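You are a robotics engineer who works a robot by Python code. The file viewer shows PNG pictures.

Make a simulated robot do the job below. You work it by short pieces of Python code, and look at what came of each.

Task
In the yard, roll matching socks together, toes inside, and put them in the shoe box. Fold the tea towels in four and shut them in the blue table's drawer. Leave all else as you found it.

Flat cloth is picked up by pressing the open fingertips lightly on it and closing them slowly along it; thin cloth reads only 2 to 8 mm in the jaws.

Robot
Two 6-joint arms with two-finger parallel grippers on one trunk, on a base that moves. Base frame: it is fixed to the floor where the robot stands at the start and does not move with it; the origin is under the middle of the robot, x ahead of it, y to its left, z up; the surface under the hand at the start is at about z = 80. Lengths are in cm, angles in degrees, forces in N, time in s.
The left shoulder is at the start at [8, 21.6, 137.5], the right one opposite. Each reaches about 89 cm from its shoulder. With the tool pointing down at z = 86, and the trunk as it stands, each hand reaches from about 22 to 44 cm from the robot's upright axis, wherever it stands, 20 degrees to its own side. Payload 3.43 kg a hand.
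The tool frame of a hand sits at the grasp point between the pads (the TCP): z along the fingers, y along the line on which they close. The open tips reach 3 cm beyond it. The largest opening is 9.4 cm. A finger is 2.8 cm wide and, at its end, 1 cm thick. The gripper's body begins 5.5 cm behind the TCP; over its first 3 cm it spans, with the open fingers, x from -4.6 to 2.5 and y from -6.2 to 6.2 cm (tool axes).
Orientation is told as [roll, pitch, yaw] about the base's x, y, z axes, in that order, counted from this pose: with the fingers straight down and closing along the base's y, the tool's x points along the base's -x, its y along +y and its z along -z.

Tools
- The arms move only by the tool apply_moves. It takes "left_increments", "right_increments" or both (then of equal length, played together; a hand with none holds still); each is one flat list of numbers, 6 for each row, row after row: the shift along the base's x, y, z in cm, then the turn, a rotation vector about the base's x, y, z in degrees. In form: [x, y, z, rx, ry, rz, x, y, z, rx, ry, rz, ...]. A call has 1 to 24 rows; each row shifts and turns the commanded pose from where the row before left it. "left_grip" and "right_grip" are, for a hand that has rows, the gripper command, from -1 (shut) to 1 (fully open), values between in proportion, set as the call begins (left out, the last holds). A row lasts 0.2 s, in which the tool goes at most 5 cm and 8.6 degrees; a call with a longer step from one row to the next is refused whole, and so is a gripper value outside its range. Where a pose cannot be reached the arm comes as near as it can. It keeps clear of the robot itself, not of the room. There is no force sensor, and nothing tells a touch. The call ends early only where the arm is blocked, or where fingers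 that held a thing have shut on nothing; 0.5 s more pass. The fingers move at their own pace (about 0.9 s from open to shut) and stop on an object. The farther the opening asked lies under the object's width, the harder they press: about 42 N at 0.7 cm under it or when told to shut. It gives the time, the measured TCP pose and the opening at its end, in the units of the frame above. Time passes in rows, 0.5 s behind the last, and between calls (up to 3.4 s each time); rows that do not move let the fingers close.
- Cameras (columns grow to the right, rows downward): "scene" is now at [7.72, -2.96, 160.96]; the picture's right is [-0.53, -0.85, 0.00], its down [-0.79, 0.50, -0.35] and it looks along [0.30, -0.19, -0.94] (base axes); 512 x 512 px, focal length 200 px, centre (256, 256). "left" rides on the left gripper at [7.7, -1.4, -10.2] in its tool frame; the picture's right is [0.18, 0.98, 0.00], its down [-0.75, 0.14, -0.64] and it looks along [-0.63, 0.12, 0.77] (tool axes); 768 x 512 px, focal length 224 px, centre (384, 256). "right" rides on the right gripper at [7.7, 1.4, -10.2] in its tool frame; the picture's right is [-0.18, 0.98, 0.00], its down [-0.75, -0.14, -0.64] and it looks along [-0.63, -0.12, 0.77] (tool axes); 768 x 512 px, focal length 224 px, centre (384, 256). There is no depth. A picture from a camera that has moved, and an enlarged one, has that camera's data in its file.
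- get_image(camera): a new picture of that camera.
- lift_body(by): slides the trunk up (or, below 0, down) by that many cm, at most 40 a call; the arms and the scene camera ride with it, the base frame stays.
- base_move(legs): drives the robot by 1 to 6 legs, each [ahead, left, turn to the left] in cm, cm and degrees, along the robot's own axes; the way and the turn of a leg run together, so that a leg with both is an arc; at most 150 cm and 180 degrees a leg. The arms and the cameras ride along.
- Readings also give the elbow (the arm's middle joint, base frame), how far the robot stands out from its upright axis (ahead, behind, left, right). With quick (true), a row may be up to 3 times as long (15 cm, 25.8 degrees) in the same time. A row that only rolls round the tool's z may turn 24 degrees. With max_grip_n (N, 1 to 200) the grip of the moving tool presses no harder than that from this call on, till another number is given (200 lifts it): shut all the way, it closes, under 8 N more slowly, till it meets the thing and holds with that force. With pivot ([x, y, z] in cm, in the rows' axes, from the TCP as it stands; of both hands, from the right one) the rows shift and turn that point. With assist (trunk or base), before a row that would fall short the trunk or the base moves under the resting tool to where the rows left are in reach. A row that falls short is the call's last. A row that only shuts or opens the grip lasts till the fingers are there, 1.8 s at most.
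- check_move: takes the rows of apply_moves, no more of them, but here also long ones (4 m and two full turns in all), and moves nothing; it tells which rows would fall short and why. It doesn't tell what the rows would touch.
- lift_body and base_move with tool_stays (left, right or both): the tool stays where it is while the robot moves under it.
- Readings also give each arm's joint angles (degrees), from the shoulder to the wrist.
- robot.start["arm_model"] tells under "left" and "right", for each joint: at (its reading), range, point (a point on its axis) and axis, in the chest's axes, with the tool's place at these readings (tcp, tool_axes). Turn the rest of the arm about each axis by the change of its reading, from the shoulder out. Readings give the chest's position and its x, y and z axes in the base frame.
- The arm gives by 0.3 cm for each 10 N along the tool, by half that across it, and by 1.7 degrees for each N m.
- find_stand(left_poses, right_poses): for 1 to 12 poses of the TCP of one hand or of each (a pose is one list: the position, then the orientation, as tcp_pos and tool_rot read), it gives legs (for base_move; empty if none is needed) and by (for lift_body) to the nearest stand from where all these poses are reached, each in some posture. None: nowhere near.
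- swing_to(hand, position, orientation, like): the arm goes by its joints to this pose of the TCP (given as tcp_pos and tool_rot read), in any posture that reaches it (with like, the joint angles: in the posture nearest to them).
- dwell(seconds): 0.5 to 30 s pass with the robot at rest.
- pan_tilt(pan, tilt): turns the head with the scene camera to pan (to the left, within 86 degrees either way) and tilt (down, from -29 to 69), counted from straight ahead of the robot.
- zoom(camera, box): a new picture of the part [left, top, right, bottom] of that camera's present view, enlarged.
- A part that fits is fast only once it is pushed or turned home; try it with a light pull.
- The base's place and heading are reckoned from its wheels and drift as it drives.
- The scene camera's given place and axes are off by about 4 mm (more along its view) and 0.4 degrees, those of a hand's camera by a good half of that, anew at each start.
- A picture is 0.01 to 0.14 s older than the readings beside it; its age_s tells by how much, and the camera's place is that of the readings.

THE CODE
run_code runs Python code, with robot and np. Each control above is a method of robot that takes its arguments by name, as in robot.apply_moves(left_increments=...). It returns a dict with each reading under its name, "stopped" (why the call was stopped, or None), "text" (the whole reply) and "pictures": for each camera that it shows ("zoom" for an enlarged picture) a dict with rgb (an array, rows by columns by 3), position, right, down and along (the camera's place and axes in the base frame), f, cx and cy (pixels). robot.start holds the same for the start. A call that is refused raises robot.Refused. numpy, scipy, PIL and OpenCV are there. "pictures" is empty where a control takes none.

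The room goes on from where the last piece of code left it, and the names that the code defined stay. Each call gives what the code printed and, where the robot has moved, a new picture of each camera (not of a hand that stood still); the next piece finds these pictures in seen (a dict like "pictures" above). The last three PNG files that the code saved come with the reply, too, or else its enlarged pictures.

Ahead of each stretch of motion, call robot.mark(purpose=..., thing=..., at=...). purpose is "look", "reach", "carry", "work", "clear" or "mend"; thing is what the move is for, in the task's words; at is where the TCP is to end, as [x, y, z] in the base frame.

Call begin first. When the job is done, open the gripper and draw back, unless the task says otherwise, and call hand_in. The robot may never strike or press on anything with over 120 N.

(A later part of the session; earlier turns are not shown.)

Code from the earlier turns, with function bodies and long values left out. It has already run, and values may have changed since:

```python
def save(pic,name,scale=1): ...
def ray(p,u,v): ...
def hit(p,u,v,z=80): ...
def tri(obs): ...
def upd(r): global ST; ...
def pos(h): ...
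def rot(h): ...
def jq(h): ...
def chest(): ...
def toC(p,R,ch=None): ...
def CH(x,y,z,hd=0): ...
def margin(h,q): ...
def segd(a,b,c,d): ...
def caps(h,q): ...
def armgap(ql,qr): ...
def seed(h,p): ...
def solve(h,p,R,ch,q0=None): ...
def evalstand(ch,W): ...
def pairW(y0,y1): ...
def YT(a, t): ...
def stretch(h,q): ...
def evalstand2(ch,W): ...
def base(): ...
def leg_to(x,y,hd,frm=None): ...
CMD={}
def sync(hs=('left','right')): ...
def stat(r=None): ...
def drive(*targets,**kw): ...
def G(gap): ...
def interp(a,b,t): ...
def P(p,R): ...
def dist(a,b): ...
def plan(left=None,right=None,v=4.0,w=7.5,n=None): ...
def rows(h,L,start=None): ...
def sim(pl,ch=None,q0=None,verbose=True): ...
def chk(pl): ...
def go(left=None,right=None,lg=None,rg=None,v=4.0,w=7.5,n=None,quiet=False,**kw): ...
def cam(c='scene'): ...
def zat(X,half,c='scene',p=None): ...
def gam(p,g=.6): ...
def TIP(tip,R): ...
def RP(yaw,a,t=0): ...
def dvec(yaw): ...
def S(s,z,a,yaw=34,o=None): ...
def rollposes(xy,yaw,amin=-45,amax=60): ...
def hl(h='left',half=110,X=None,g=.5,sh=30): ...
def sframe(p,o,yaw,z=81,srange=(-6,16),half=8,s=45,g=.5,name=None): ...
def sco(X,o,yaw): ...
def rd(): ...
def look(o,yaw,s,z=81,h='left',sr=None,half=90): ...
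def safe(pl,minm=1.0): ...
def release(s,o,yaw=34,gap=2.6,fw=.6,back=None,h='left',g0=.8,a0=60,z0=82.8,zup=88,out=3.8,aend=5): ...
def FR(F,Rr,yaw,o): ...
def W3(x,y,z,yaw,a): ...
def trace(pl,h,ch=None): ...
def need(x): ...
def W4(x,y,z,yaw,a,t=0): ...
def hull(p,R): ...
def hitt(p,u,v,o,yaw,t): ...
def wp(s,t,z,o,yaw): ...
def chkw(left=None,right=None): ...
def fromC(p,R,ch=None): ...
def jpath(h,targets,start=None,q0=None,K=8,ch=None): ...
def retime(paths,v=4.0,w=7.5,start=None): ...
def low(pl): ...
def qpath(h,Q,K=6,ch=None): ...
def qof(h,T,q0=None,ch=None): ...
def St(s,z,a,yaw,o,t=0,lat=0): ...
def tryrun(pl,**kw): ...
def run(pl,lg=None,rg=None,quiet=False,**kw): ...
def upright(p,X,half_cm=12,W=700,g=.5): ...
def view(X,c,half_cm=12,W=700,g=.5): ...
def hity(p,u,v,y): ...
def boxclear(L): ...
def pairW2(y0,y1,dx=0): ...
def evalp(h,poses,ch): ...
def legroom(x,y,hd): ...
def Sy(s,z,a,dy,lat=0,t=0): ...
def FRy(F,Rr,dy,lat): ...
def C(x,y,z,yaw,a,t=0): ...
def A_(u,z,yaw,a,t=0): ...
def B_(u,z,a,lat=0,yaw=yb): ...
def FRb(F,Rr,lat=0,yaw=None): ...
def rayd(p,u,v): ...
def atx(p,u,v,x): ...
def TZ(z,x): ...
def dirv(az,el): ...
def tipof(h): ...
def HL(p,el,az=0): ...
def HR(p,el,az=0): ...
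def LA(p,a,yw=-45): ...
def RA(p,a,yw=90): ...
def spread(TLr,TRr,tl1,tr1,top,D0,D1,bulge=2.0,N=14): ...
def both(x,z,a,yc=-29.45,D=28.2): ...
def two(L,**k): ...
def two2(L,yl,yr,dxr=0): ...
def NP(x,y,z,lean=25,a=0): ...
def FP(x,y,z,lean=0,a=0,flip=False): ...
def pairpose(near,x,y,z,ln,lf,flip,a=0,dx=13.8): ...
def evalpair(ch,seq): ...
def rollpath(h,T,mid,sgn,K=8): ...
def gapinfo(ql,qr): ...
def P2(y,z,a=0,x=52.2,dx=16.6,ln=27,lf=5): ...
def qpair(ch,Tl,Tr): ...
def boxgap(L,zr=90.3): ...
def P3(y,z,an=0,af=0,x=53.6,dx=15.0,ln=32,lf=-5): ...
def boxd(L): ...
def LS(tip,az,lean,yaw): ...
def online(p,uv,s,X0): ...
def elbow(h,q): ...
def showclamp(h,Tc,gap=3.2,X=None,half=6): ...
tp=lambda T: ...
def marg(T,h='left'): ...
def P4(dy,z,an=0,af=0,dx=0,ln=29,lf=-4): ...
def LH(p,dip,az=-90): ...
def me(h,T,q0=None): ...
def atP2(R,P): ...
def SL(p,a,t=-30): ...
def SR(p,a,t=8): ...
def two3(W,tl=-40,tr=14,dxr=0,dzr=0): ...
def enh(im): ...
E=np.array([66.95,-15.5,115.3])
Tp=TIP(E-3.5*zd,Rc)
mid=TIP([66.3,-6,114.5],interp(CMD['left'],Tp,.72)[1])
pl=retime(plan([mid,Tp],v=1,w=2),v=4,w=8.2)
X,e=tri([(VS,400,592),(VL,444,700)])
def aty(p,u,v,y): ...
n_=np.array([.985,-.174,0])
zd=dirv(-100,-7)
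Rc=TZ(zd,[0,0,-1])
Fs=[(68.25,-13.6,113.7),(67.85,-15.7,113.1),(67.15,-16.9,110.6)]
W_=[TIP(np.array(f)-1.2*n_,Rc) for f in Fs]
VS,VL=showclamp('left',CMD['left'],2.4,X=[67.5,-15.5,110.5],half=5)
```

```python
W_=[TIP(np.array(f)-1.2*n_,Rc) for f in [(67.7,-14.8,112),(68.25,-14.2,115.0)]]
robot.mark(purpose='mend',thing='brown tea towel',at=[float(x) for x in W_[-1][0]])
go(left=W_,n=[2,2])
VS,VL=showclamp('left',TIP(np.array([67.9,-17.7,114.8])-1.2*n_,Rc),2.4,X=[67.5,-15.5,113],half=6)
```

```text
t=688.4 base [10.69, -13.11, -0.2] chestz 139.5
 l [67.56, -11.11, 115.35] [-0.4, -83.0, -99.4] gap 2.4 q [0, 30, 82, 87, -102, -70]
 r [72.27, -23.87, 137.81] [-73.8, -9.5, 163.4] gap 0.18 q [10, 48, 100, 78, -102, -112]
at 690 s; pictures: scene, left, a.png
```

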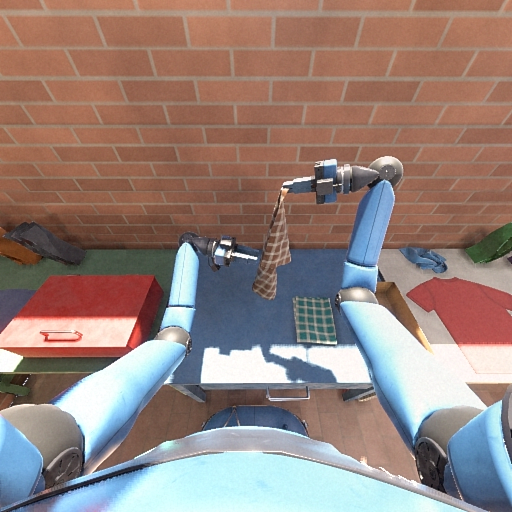

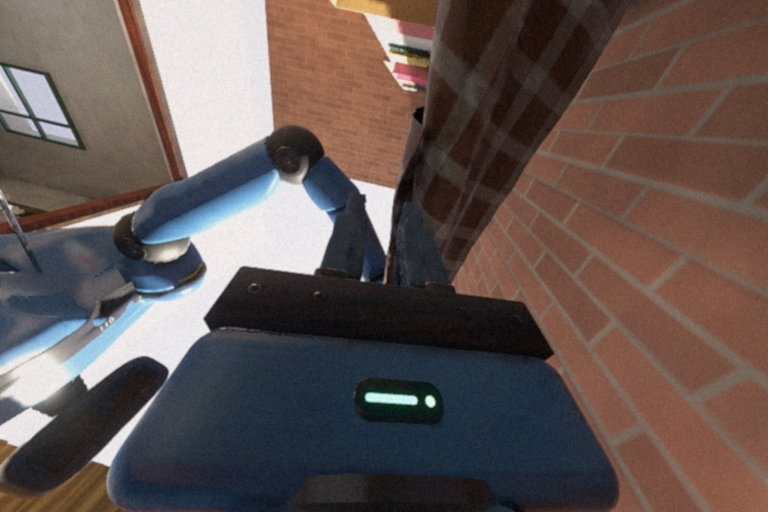

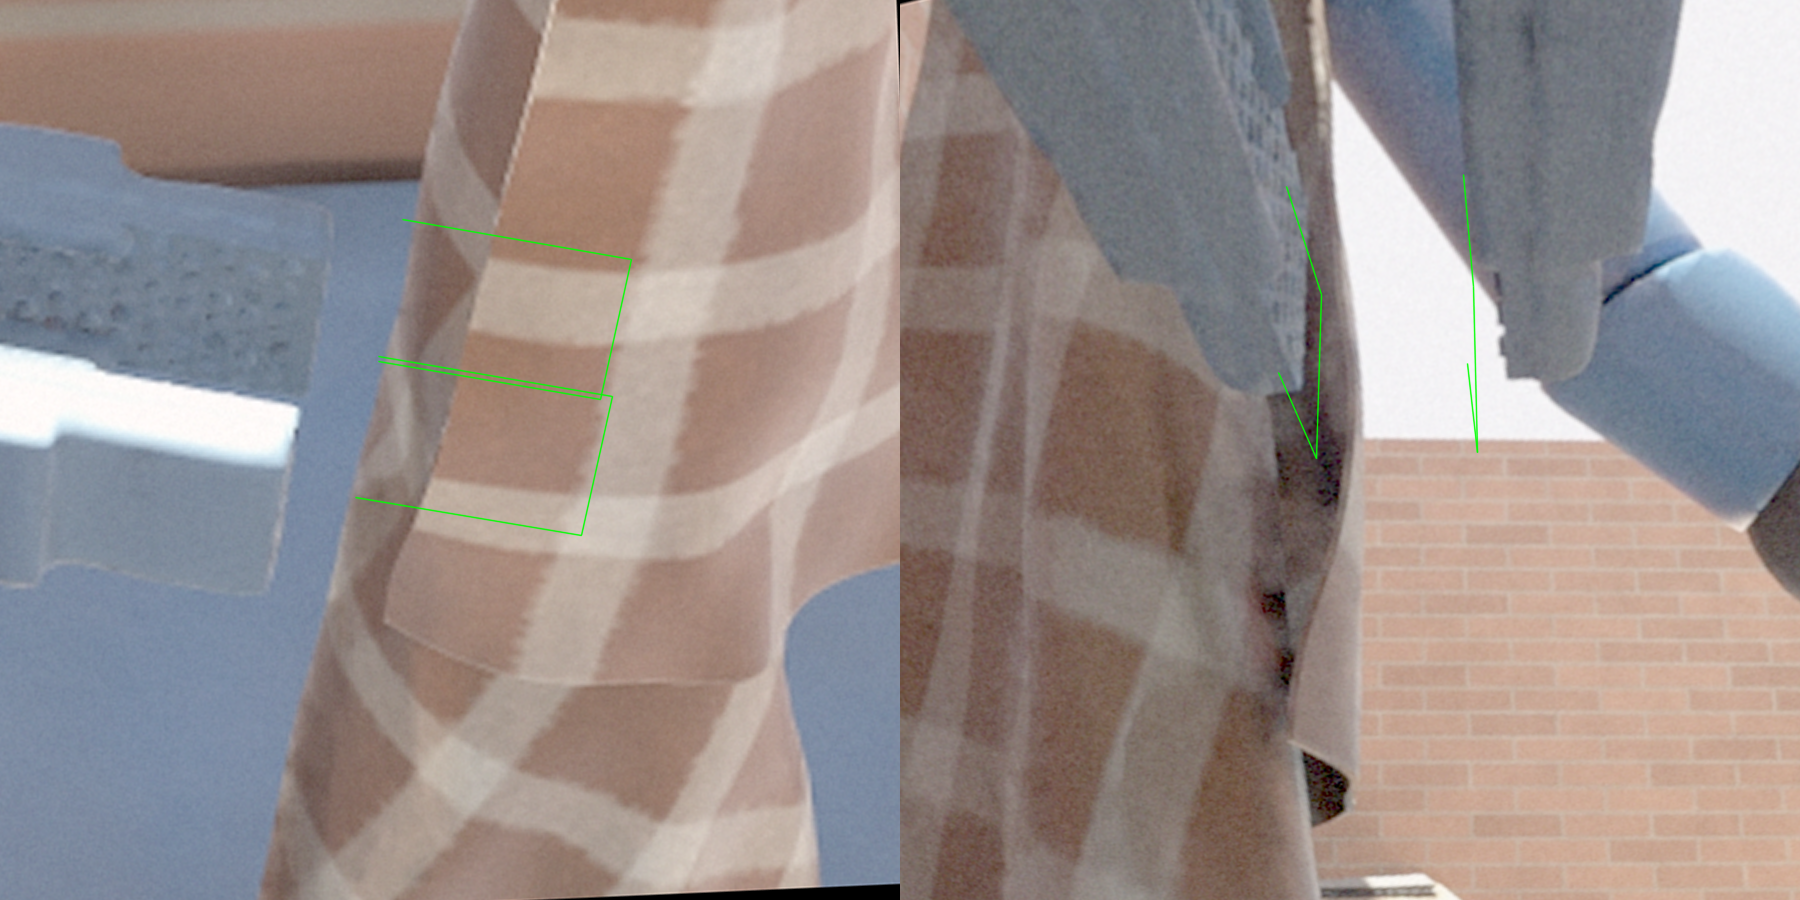

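```python
X,e=tri([(VS,385,622),(VL,390,742)]);print(X.round(2),e)
for uv,y in(((410,620),-14.6),((440,530),-14.8),((453,430),-15),((450,340),-15.3),((437,240),-15.6),((430,130),-16)): print('hem',aty(VL,*uv,y).round(2))
for uv in((368,400),(378,500),(385,600)): print('ridge',aty(VL,*uv,-16.5).round(2))
print('finger inner face',aty(VL,402,390,-14.05).round(2),aty(VL,405,190,-14.4).round(2),(tipof('left')+1.2*n_).round(2))
```

```text
[ 68.07 -14.61 109.06] [0.21, 0.21]
hem [ 68.02 -14.6  110.63]
hem [ 67.65 -14.8  111.78]
hem [ 67.48 -15.   113.14]
hem [ 67.51 -15.3  114.48]
hem [ 67.68 -15.6  116.08]
hem [ 67.78 -16.   118.03]
ridge [ 68.64 -16.5  114.  ]
ridge [ 68.47 -16.5  112.53]
ridge [ 68.36 -16.5  111.13]
finger inner face [ 68.14 -14.05 113.37] [ 68.13 -14.4  116.23] [ 68.25 -14.2  115.  ]
at 690 s; pictures: none, as the robot has not moved
```

```python
W_=[TIP(np.array(f)-1.2*n_,Rc) for f in [(68.2,-16,115),(67.95,-17.9,114.8),(67.4,-17.3,110.7)]]
robot.mark(purpose='reach',thing='brown tea towel',at=[float(x) for x in W_[-1][0]])
go(left=W_,n=[2,2,4])
VS,VL=showclamp('left',CMD['left'],2.4,X=[67.5,-15.5,110.5],half=5)
```

```text
t=691.8 base [10.69, -13.11, -0.2] chestz 139.5
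 l [66.68, -14.19, 111.0] [-0.4, -83.0, -99.5] gap 2.4 q [-3, 27, 78, 85, -98, -76]
 r [72.26, -23.87, 137.82] [-73.8, -9.5, 163.4] gap 0.18 q [10, 48, 100, 78, -102, -112]
at 693 s; pictures: scene, left, a.png
```

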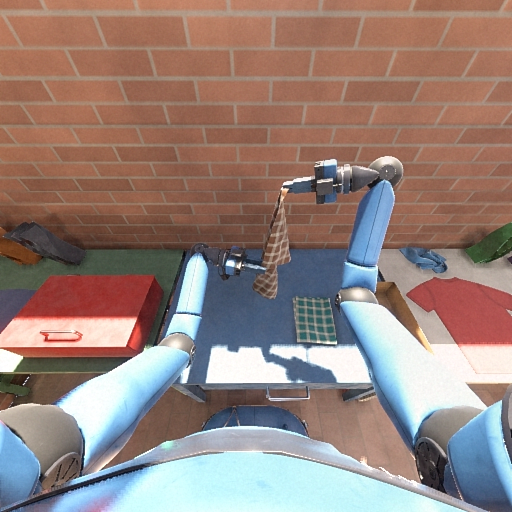

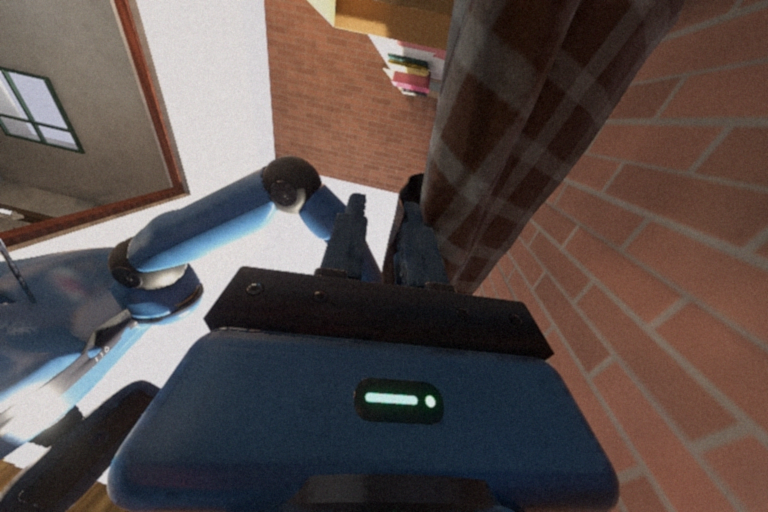

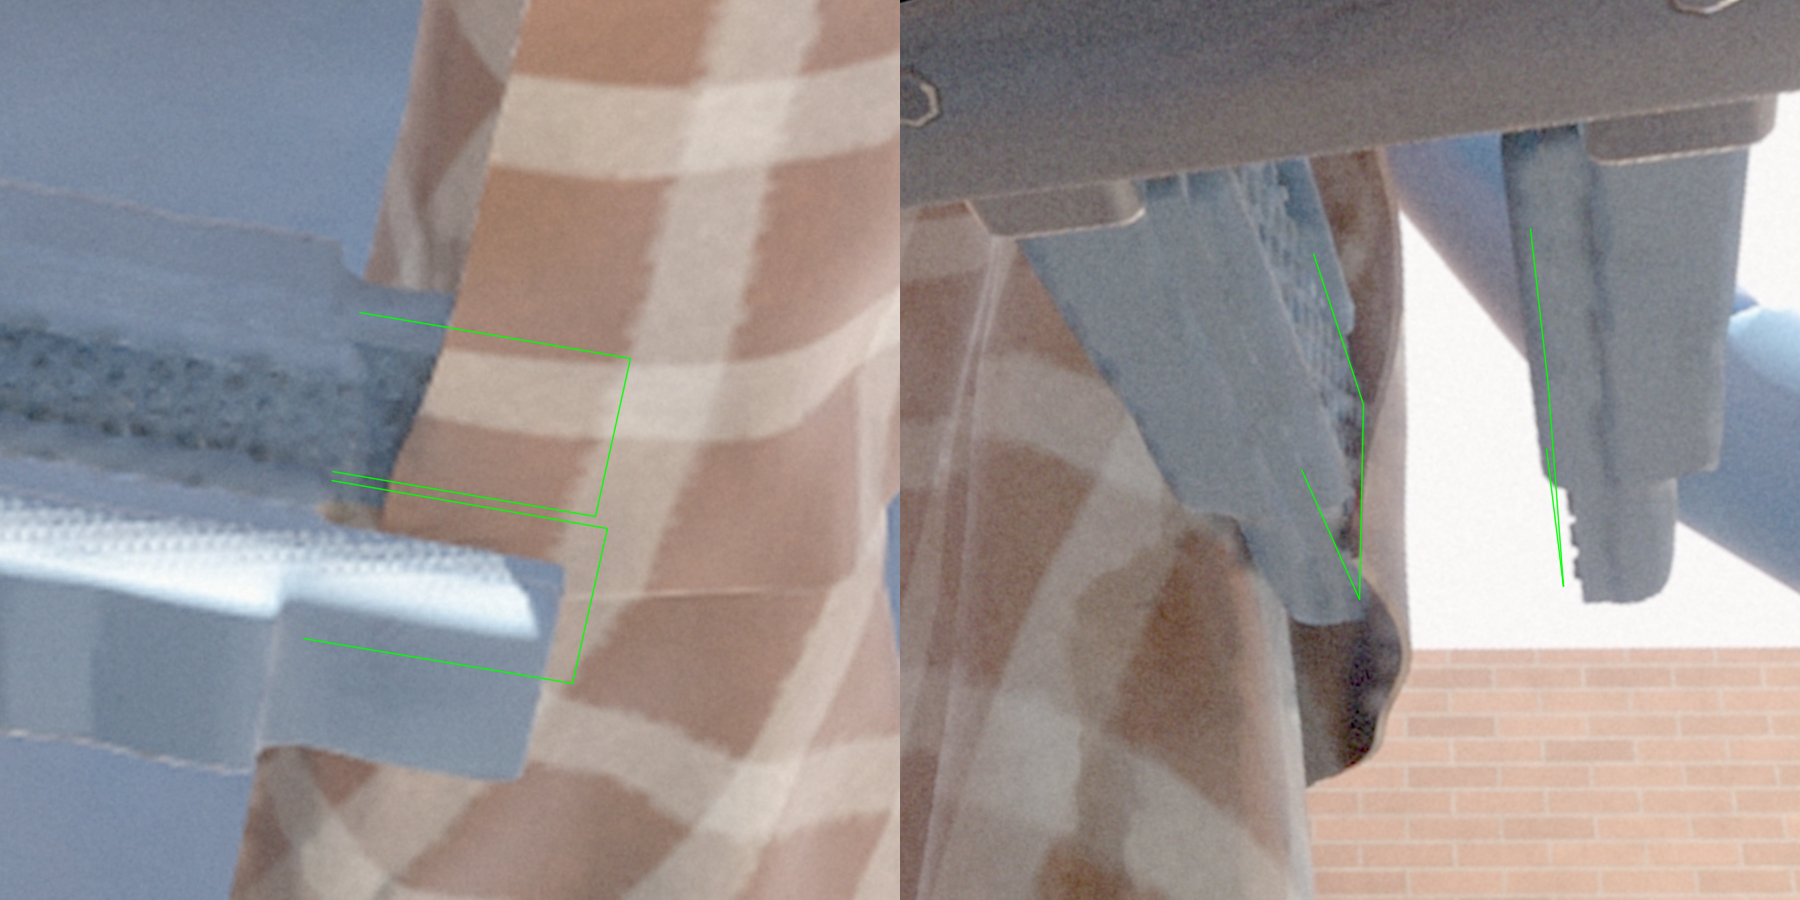

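```python
robot.mark(purpose='reach',thing='brown tea towel',at=[float(x) for x in CMD['left'][0]])
T_=(CMD['left'][0]+.35*n_+[0,0,.2],CMD['left'][1])
go(left=[T_,T_],lg=0,n=[2,2])
VS,VL=showclamp('left',CMD['left'],.3,X=tipof('left'),half=5)
yc=-12.0;D0=np.linalg.norm(tipof('left')-tipof('right'));print(D0)
pl=spread(LA([0,0,0],58,-90)[1],RA([0,0,0],58,90)[1],[73.4,yc+14.1,125],[73.4,yc-14.6,125],'right',D0,28.7);sim(pl);chk(pl);None
```

```text
t=693.8 base [10.69, -13.11, -0.2] chestz 139.5
 l [67.08, -14.21, 111.28] [-0.5, -83.0, -99.3] gap 0.2 q [-3, 28, 78, 85, -98, -76]
 r [72.26, -23.87, 137.82] [-73.8, -9.5, 163.4] gap 0.18 q [10, 48, 100, 78, -102, -112]
27.156113896736027
sim rows 13 {'left': 'err 0.0 margin 9 step 10 q [ -11   28  131   -9 -101  -86]', 'right': 'err 0.0 margin 13 step 8 q [ -13   28  130  -11 -101  -85]'} armgap 18.7
check: every row is in reach
at 695 s; pictures: scene, left, a.png
```

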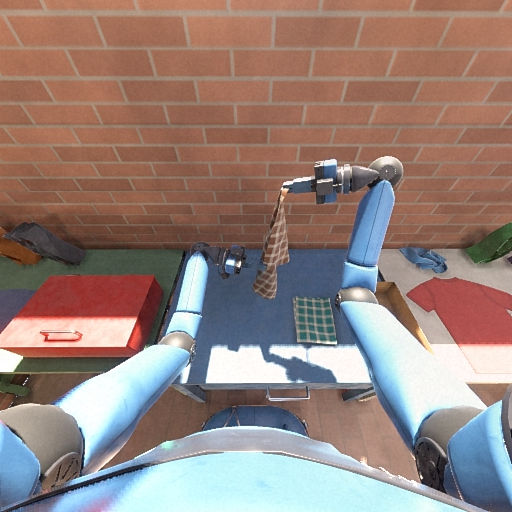

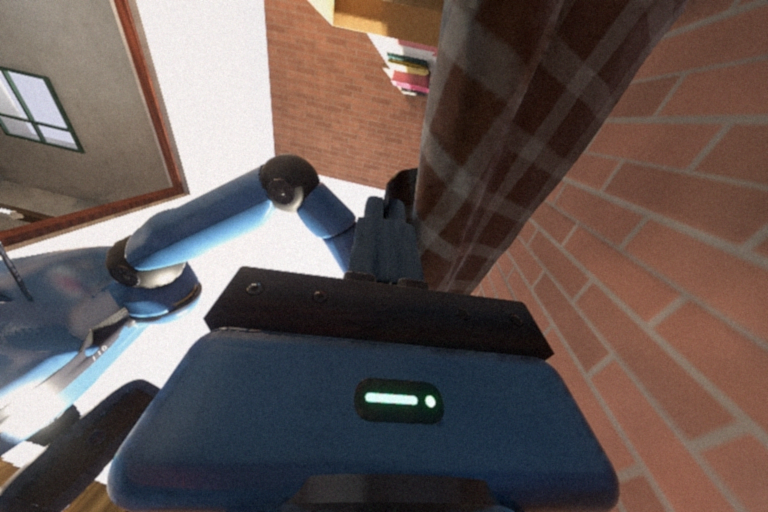

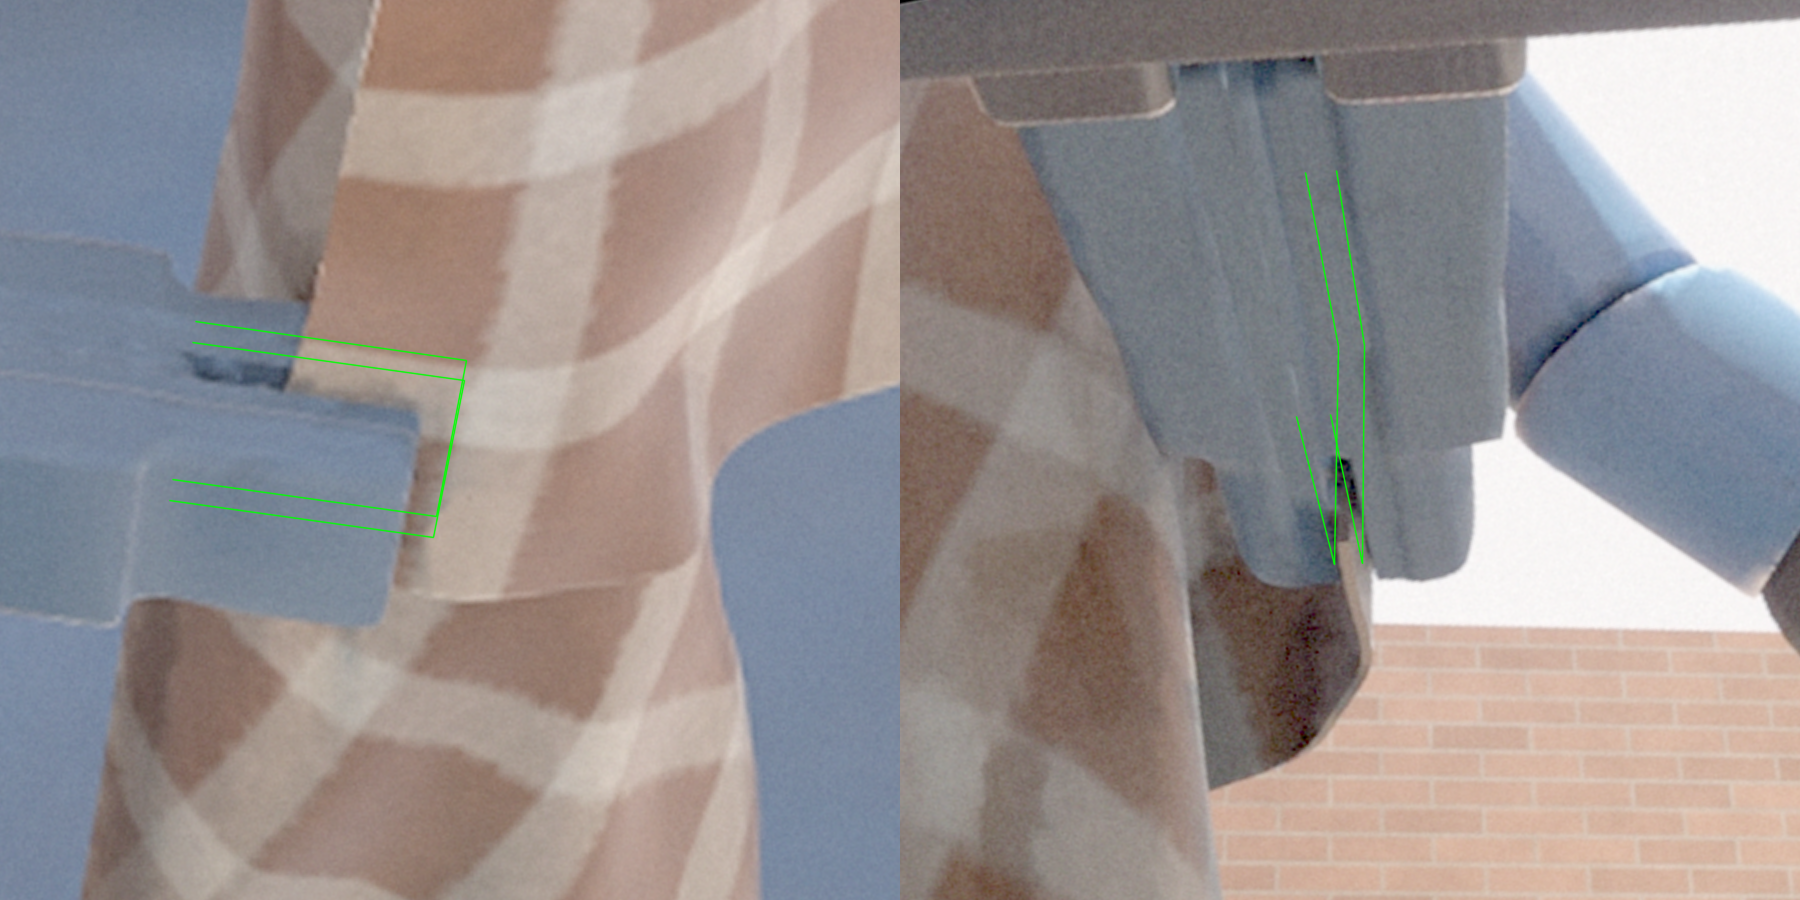

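```python
robot.mark(purpose='work',thing='brown tea towel',at=[float(x) for x in pl['left'][-1][0]])
run(pl)
V=view([72,yc,108],'scene',26,1000,.6);save(V['rgb'],'a.png')
```

```text
t=698.0 base [10.69, -13.11, -0.2] chestz 139.5
 l [70.89, 2.12, 126.57] [58.0, -0.2, -90.1] gap 0.2 q [-10, 28, 131, -9, -101, -86]
 r [70.77, -26.66, 126.54] [-58.1, 0.1, 90.1] gap 0.18 q [-13, 28, 131, -11, -101, -85]
at 699 s; pictures: scene, right, left, a.png
```

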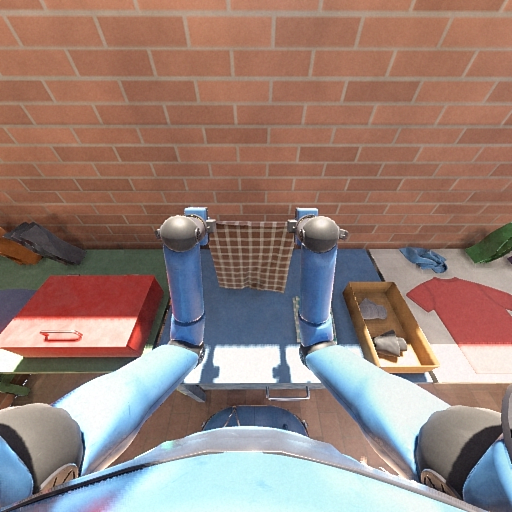

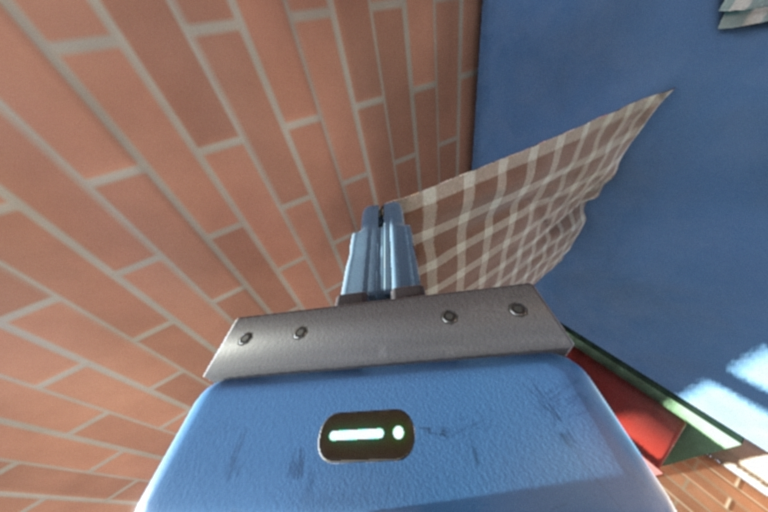

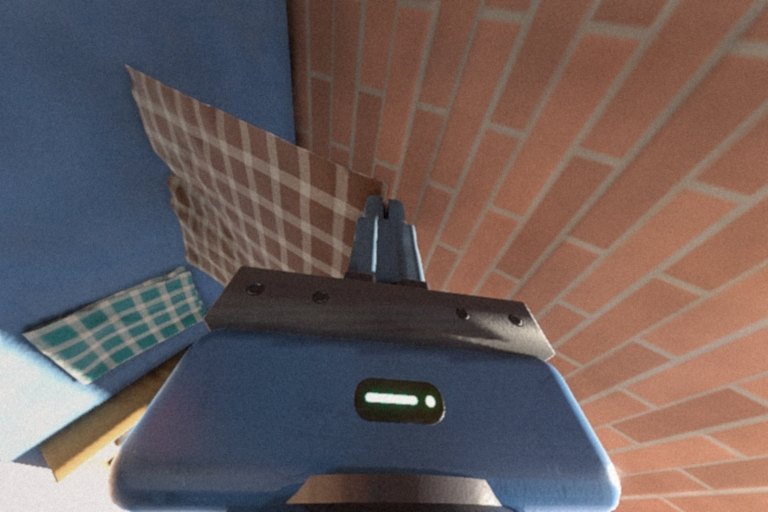

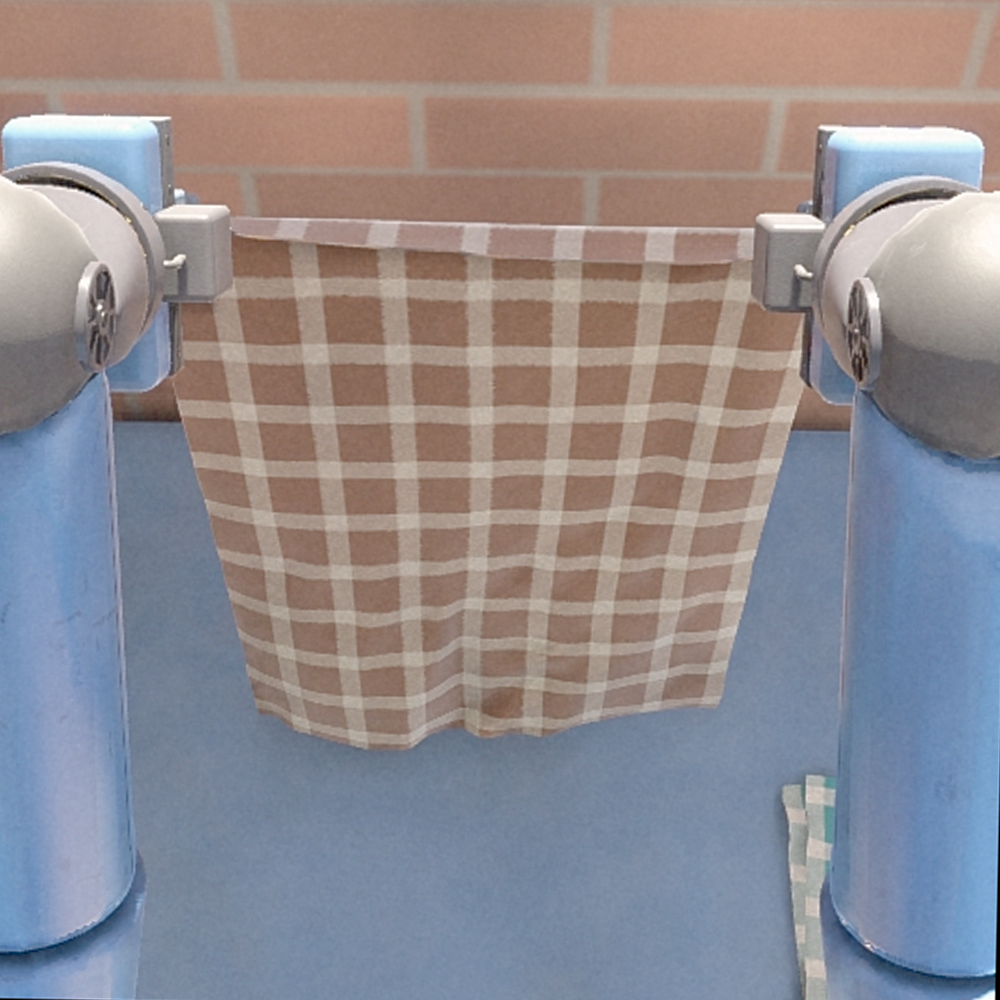

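```python
A=view(tipof('left'),'left',5,700,.5);B=view(tipof('right'),'right',5,700,.5);save(np.hstack([A['rgb'],B['rgb']]),'a.png')
pl_=cam('left');pr_=cam('right')
print('bottom left',tri([(V,256,710),(seen['left'],127,66)]),'bottom right',tri([(V,718,708),(seen['right'],672,91)]))
```

```text
bottom left (array([75.962454  ,  4.04835134, 82.24761406]), [0.58, 0.58]) bottom right (array([ 71.59929988, -26.12325728,  88.33633988]), [0.83, 0.83])
at 702 s; pictures: a.png
```

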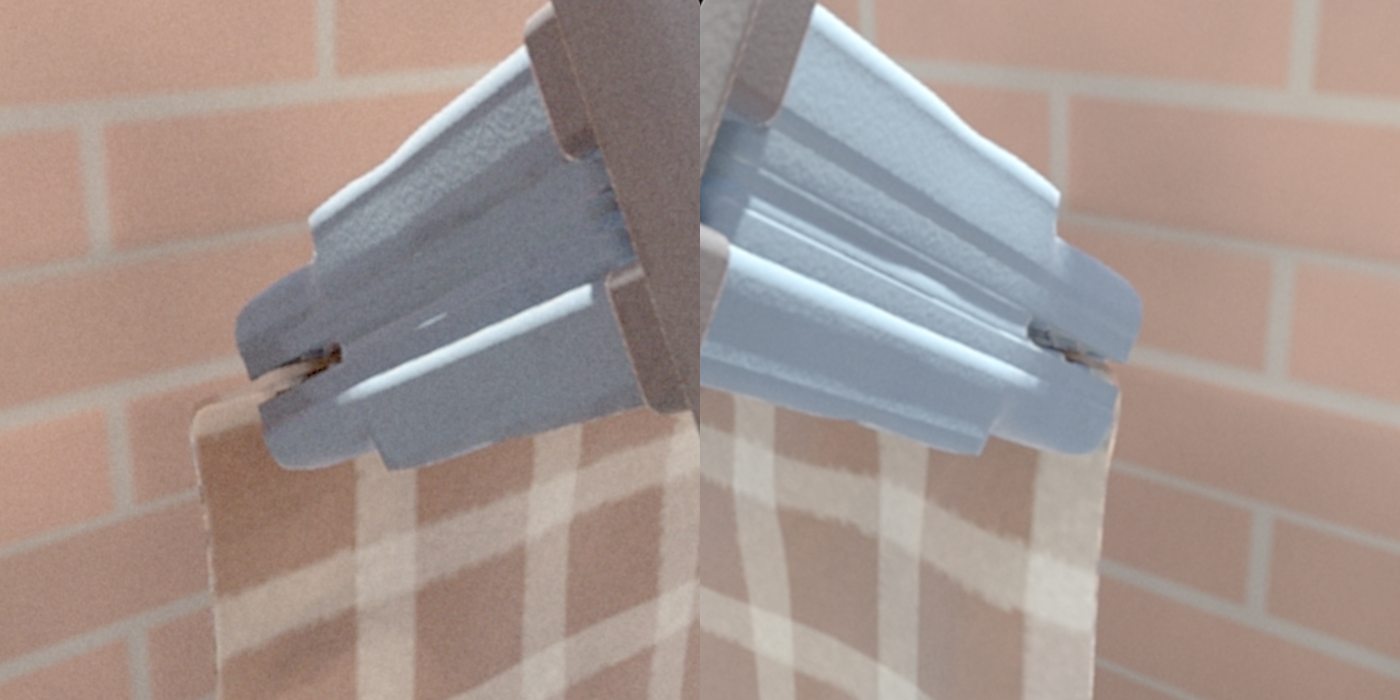

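```python
yl,yr=yc+14.35,yc-14.85
Wl=[(x-3.6,z+.7,a) for x,z,a in [(79.5,122.3,60),(76,120,63),(71,118.6,68),(66.3,114.2,68),(60.3,107,50),(51.3,99.3,25)]]
L_,R_=two2(Wl,yl,yr);ch=chest()
pl=retime(plan(L_,R_,v=1,w=2),v=3.5,w=7.5);sim(pl);r=chk(pl)
V=view([72,yc,108],'scene',26,900,.6);save(V['rgb'],'a.png')
```

```text
sim rows 12 {'left': 'err 0.7 margin 0 step 9 q [ -18  -17  147   -8 -106  -75]', 'right': 'err 0.1 margin 0 step 9 q [ -22  -16  146  -10 -107  -73]'} armgap 19.1
check: left hand would fall short: row 8, 9, 10, 11, 12 (row 8: joint 3 at its end (1 is at the shoulder); short by 2.2 cm and 5.0 degrees; another posture of the arm reaches the last pose; with assist the robot looks for a place from which the rows are in reach)
right hand would fall short: row 10 (row 10: joint 3 at its end (1 is at the shoulder); short by 3.0 cm and 7.0 degrees; another posture of the arm reaches the last pose; with assist the robot looks for a place from which the rows are in reach)
at 702 s; pictures: scene, a.png
```

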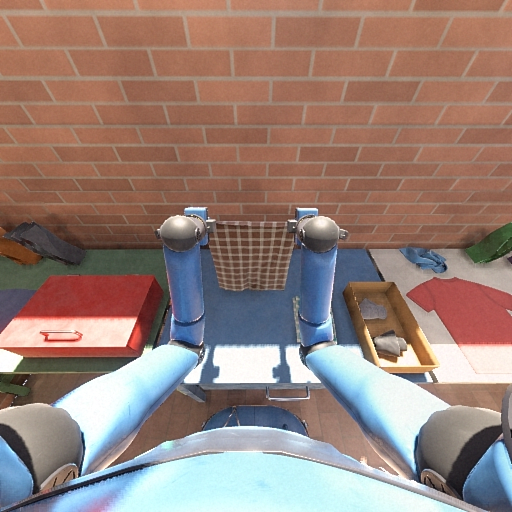

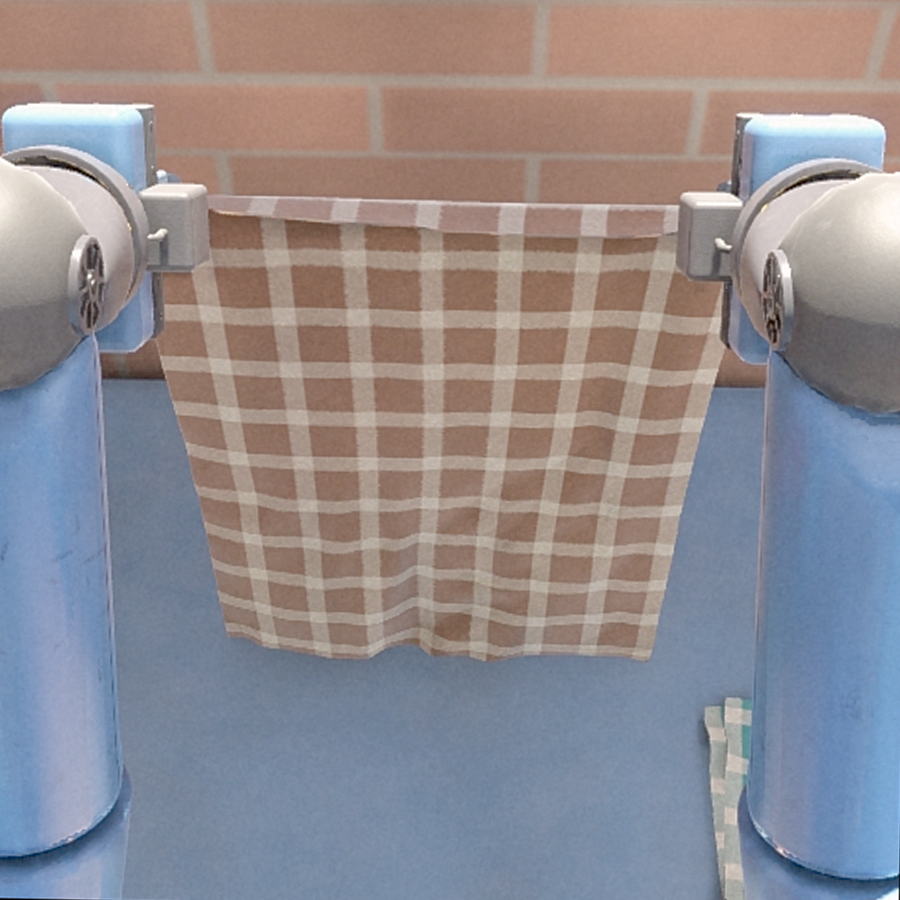

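```python
for w in [(62.7,114.9,68),(62.7,114.9,60),(56.7,107.7,50),(56.7,107.7,42),(56.7,107.7,35),(47.7,100,25),(47.7,100,18),(49.5,100.5,22),(51,101,25)]:
    L_,R_=two2([w],yl,yr);print(w,me('left',L_[0]),me('right',R_[0]))
print(ch)
```

```text
(62.7, 114.9, 68) (0.0, array([-16.,  -8., 145., -16., -70., -78.])) (0.0, array([-19.,  -8., 144., -19., -71., -76.]))
(62.7, 114.9, 60) (0.0, array([-15.,  -2., 146., -13., -85., -81.])) (0.0, array([-18.,  -1., 145., -16., -85., -79.]))
(56.7, 107.7, 50) (0.2, array([-18., -13., 147., -14., -85., -77.])) (0.0, array([-21., -12., 147., -16., -86., -75.]))
(56.7, 107.7, 42) (0.0, array([-16.,  -6., 147., -11., -99., -80.])) (0.0, array([ -19.,   -6.,  146.,  -13., -100.,  -78.]))
(56.7, 107.7, 35) (0.0, array([ -14.,   -0.,  145.,   -9., -110.,  -81.])) (0.0, array([ -18.,    0.,  144.,  -11., -110.,  -79.]))
(47.7, 100, 25) (0.0, array([ -18.,  -17.,  147.,   -8., -106.,  -75.])) (0.0, array([ -22.,  -16.,  146.,  -10., -107.,  -73.]))
(47.7, 100, 18) (0.5, array([ -16.,  -11.,  144.,   -6., -115.,  -77.])) (0.6, array([ -20.,  -10.,  144.,   -7., -115.,  -74.]))
(49.5, 100.5, 22) (0.0, array([ -16.,  -11.,  144.,   -6., -112.,  -77.])) (0.0, array([ -19.,  -10.,  143.,   -8., -112.,  -75.]))
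(51, 101, 25) (0.0, array([ -16.,  -10.,  143.,   -7., -109.,  -78.])) (0.0, array([ -19.,   -9.,  143.,   -8., -109.,  -75.]))
(array([ 11.  , -12.93, 139.52]), array([[ 1.e+00,  9.e-04,  3.e-04],
       [-9.e-04,  1.e+00,  2.e-04],
       [-3.e-04, -2.e-04,  1.e+00]]))
at 702 s; pictures: none, as the robot has not moved
```

```python
Wl=[(75.9,123,60),(72.6,120.7,63),(68.2,119.2,66),(64,114.9,63),(58.7,107.7,45),(51,100.3,24)]
L_,R_=two2(Wl,yl,yr)
pl=retime(plan(L_,R_,v=1,w=2),v=3.3,w=7.5);sim(pl);r=chk(pl)
if 'every row' in r['text']:
    robot.mark(purpose='work',thing='brown tea towel',at=[float(x) for x in pl['left'][-1][0]])
    run(pl)
    V=view([64,yc,84],'scene',24,1000,.6);save(V['rgb'],'a.png')
```

```text
sim rows 11 {'left': 'err 0.0 margin 3 step 9 q [ -16  -10  142   -7 -109  -78]', 'right': 'err 0.0 margin 3 step 9 q [ -19   -9  142   -8 -109  -75]'} armgap 19.2
check: every row is in reach
t=704.4 base [10.68, -13.11, -0.2] chestz 139.5
 l [49.72, 2.36, 103.03] [24.2, -0.3, -89.9] gap 0.2 q [-15, -10, 142, -6, -108, -78]
 r [49.73, -26.93, 103.05] [-24.2, -0.1, 90.2] gap 0.18 q [-19, -10, 142, -8, -109, -76]
at 705 s; pictures: scene, right, left, a.png
```

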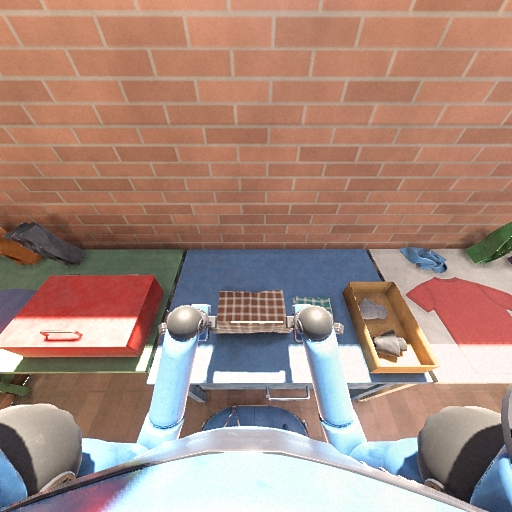

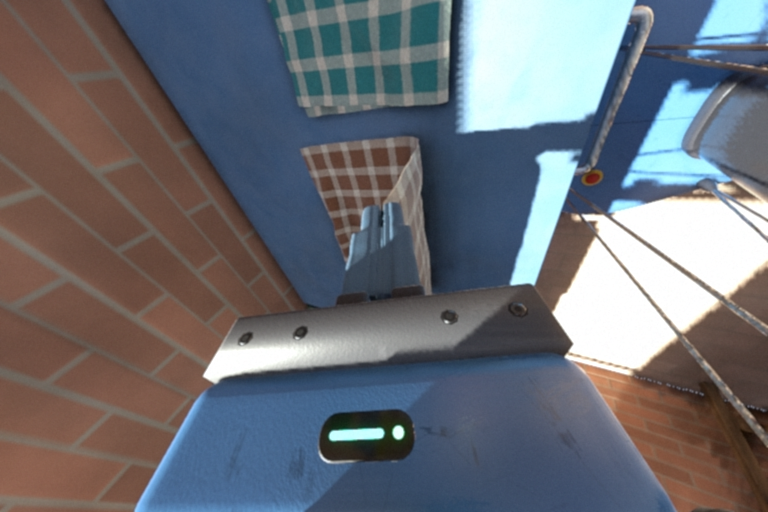

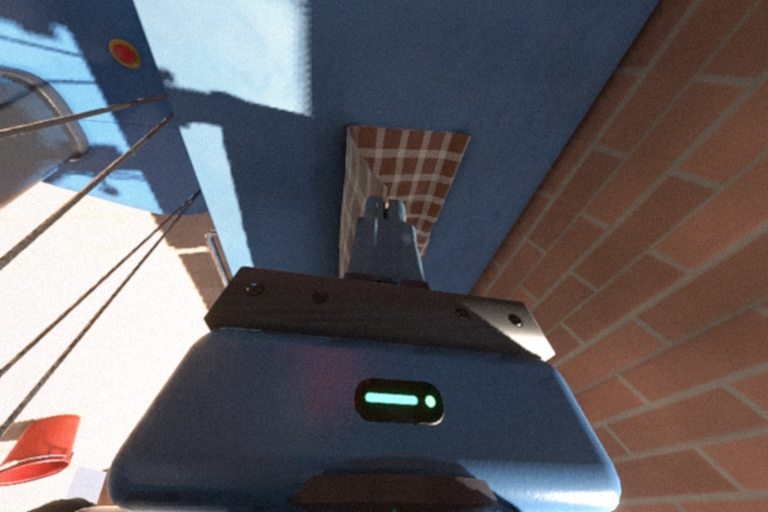

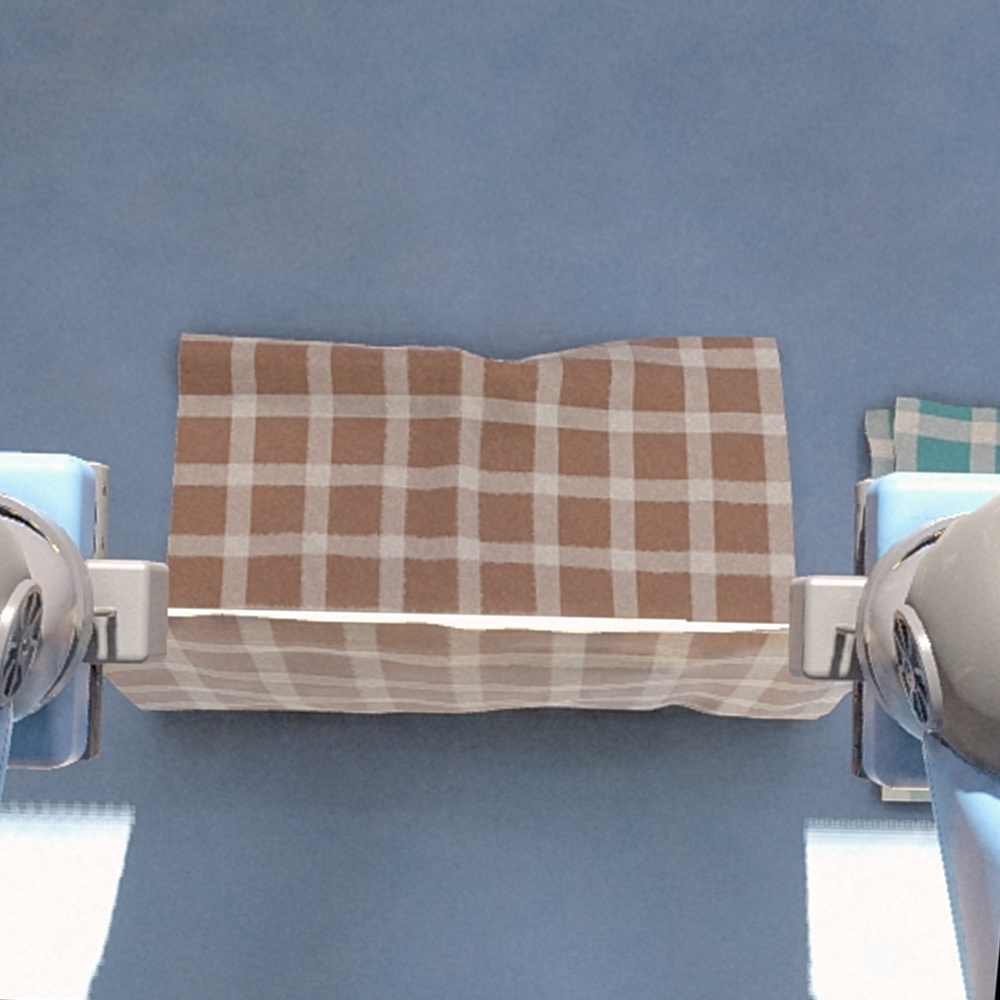

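```python
for uv in((182,334),(500,361),(777,338)): print(hit(V,*uv,80.2).round(1))
A=view([75,-12,80],'scene',18,1200,.6);save(A['rgb'][350:850],'a.png')
B=view([75,-12,80],'left',18,800,.5);C_=view([75,-12,80],'right',18,800,.5);save(np.hstack([B['rgb'],C_['rgb']]),'b.png')
```

```text
[75.4  5.  80.2]
[ 74.1 -11.8  80.2]
[ 75.9 -26.3  80.2]
at 705 s; pictures: a.png, b.png
```

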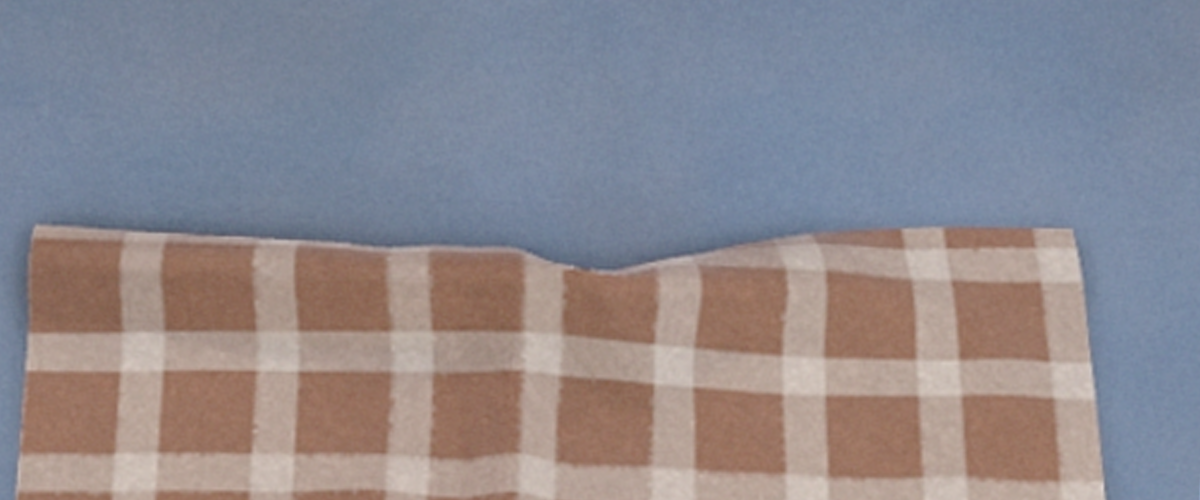

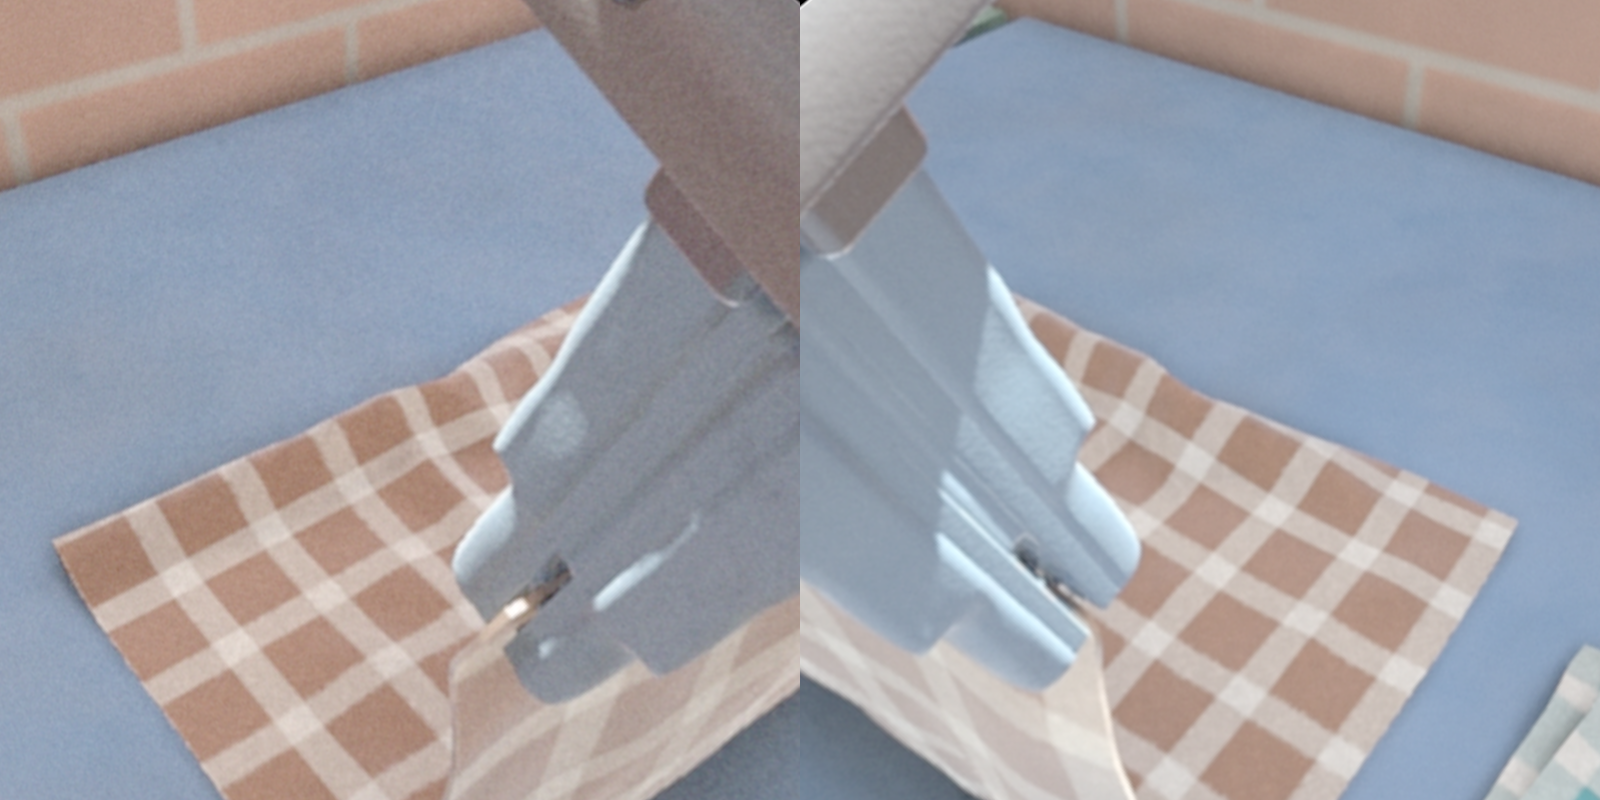

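```python
robot.mark(purpose='work',thing='brown tea towel',at=[41.2,2.4,103.0])
b=base();drive((b[0]-8.5,b[1],b[2]))
V=view([60,yc,82],'scene',22,1000,.6);save(V['rgb'],'a.png')
```

```text
t=707.2 base [2.33, -13.24, 0.3] chestz 139.5
 l [41.0, 2.37, 103.08] [24.3, -0.3, -89.8] gap 0.2 q [-16, -10, 142, -6, -108, -78]
 r [41.08, -26.84, 103.06] [-24.2, 0.0, 90.3] gap 0.18 q [-19, -10, 142, -8, -109, -76]
at 708 s; pictures: scene, right, left, a.png
```

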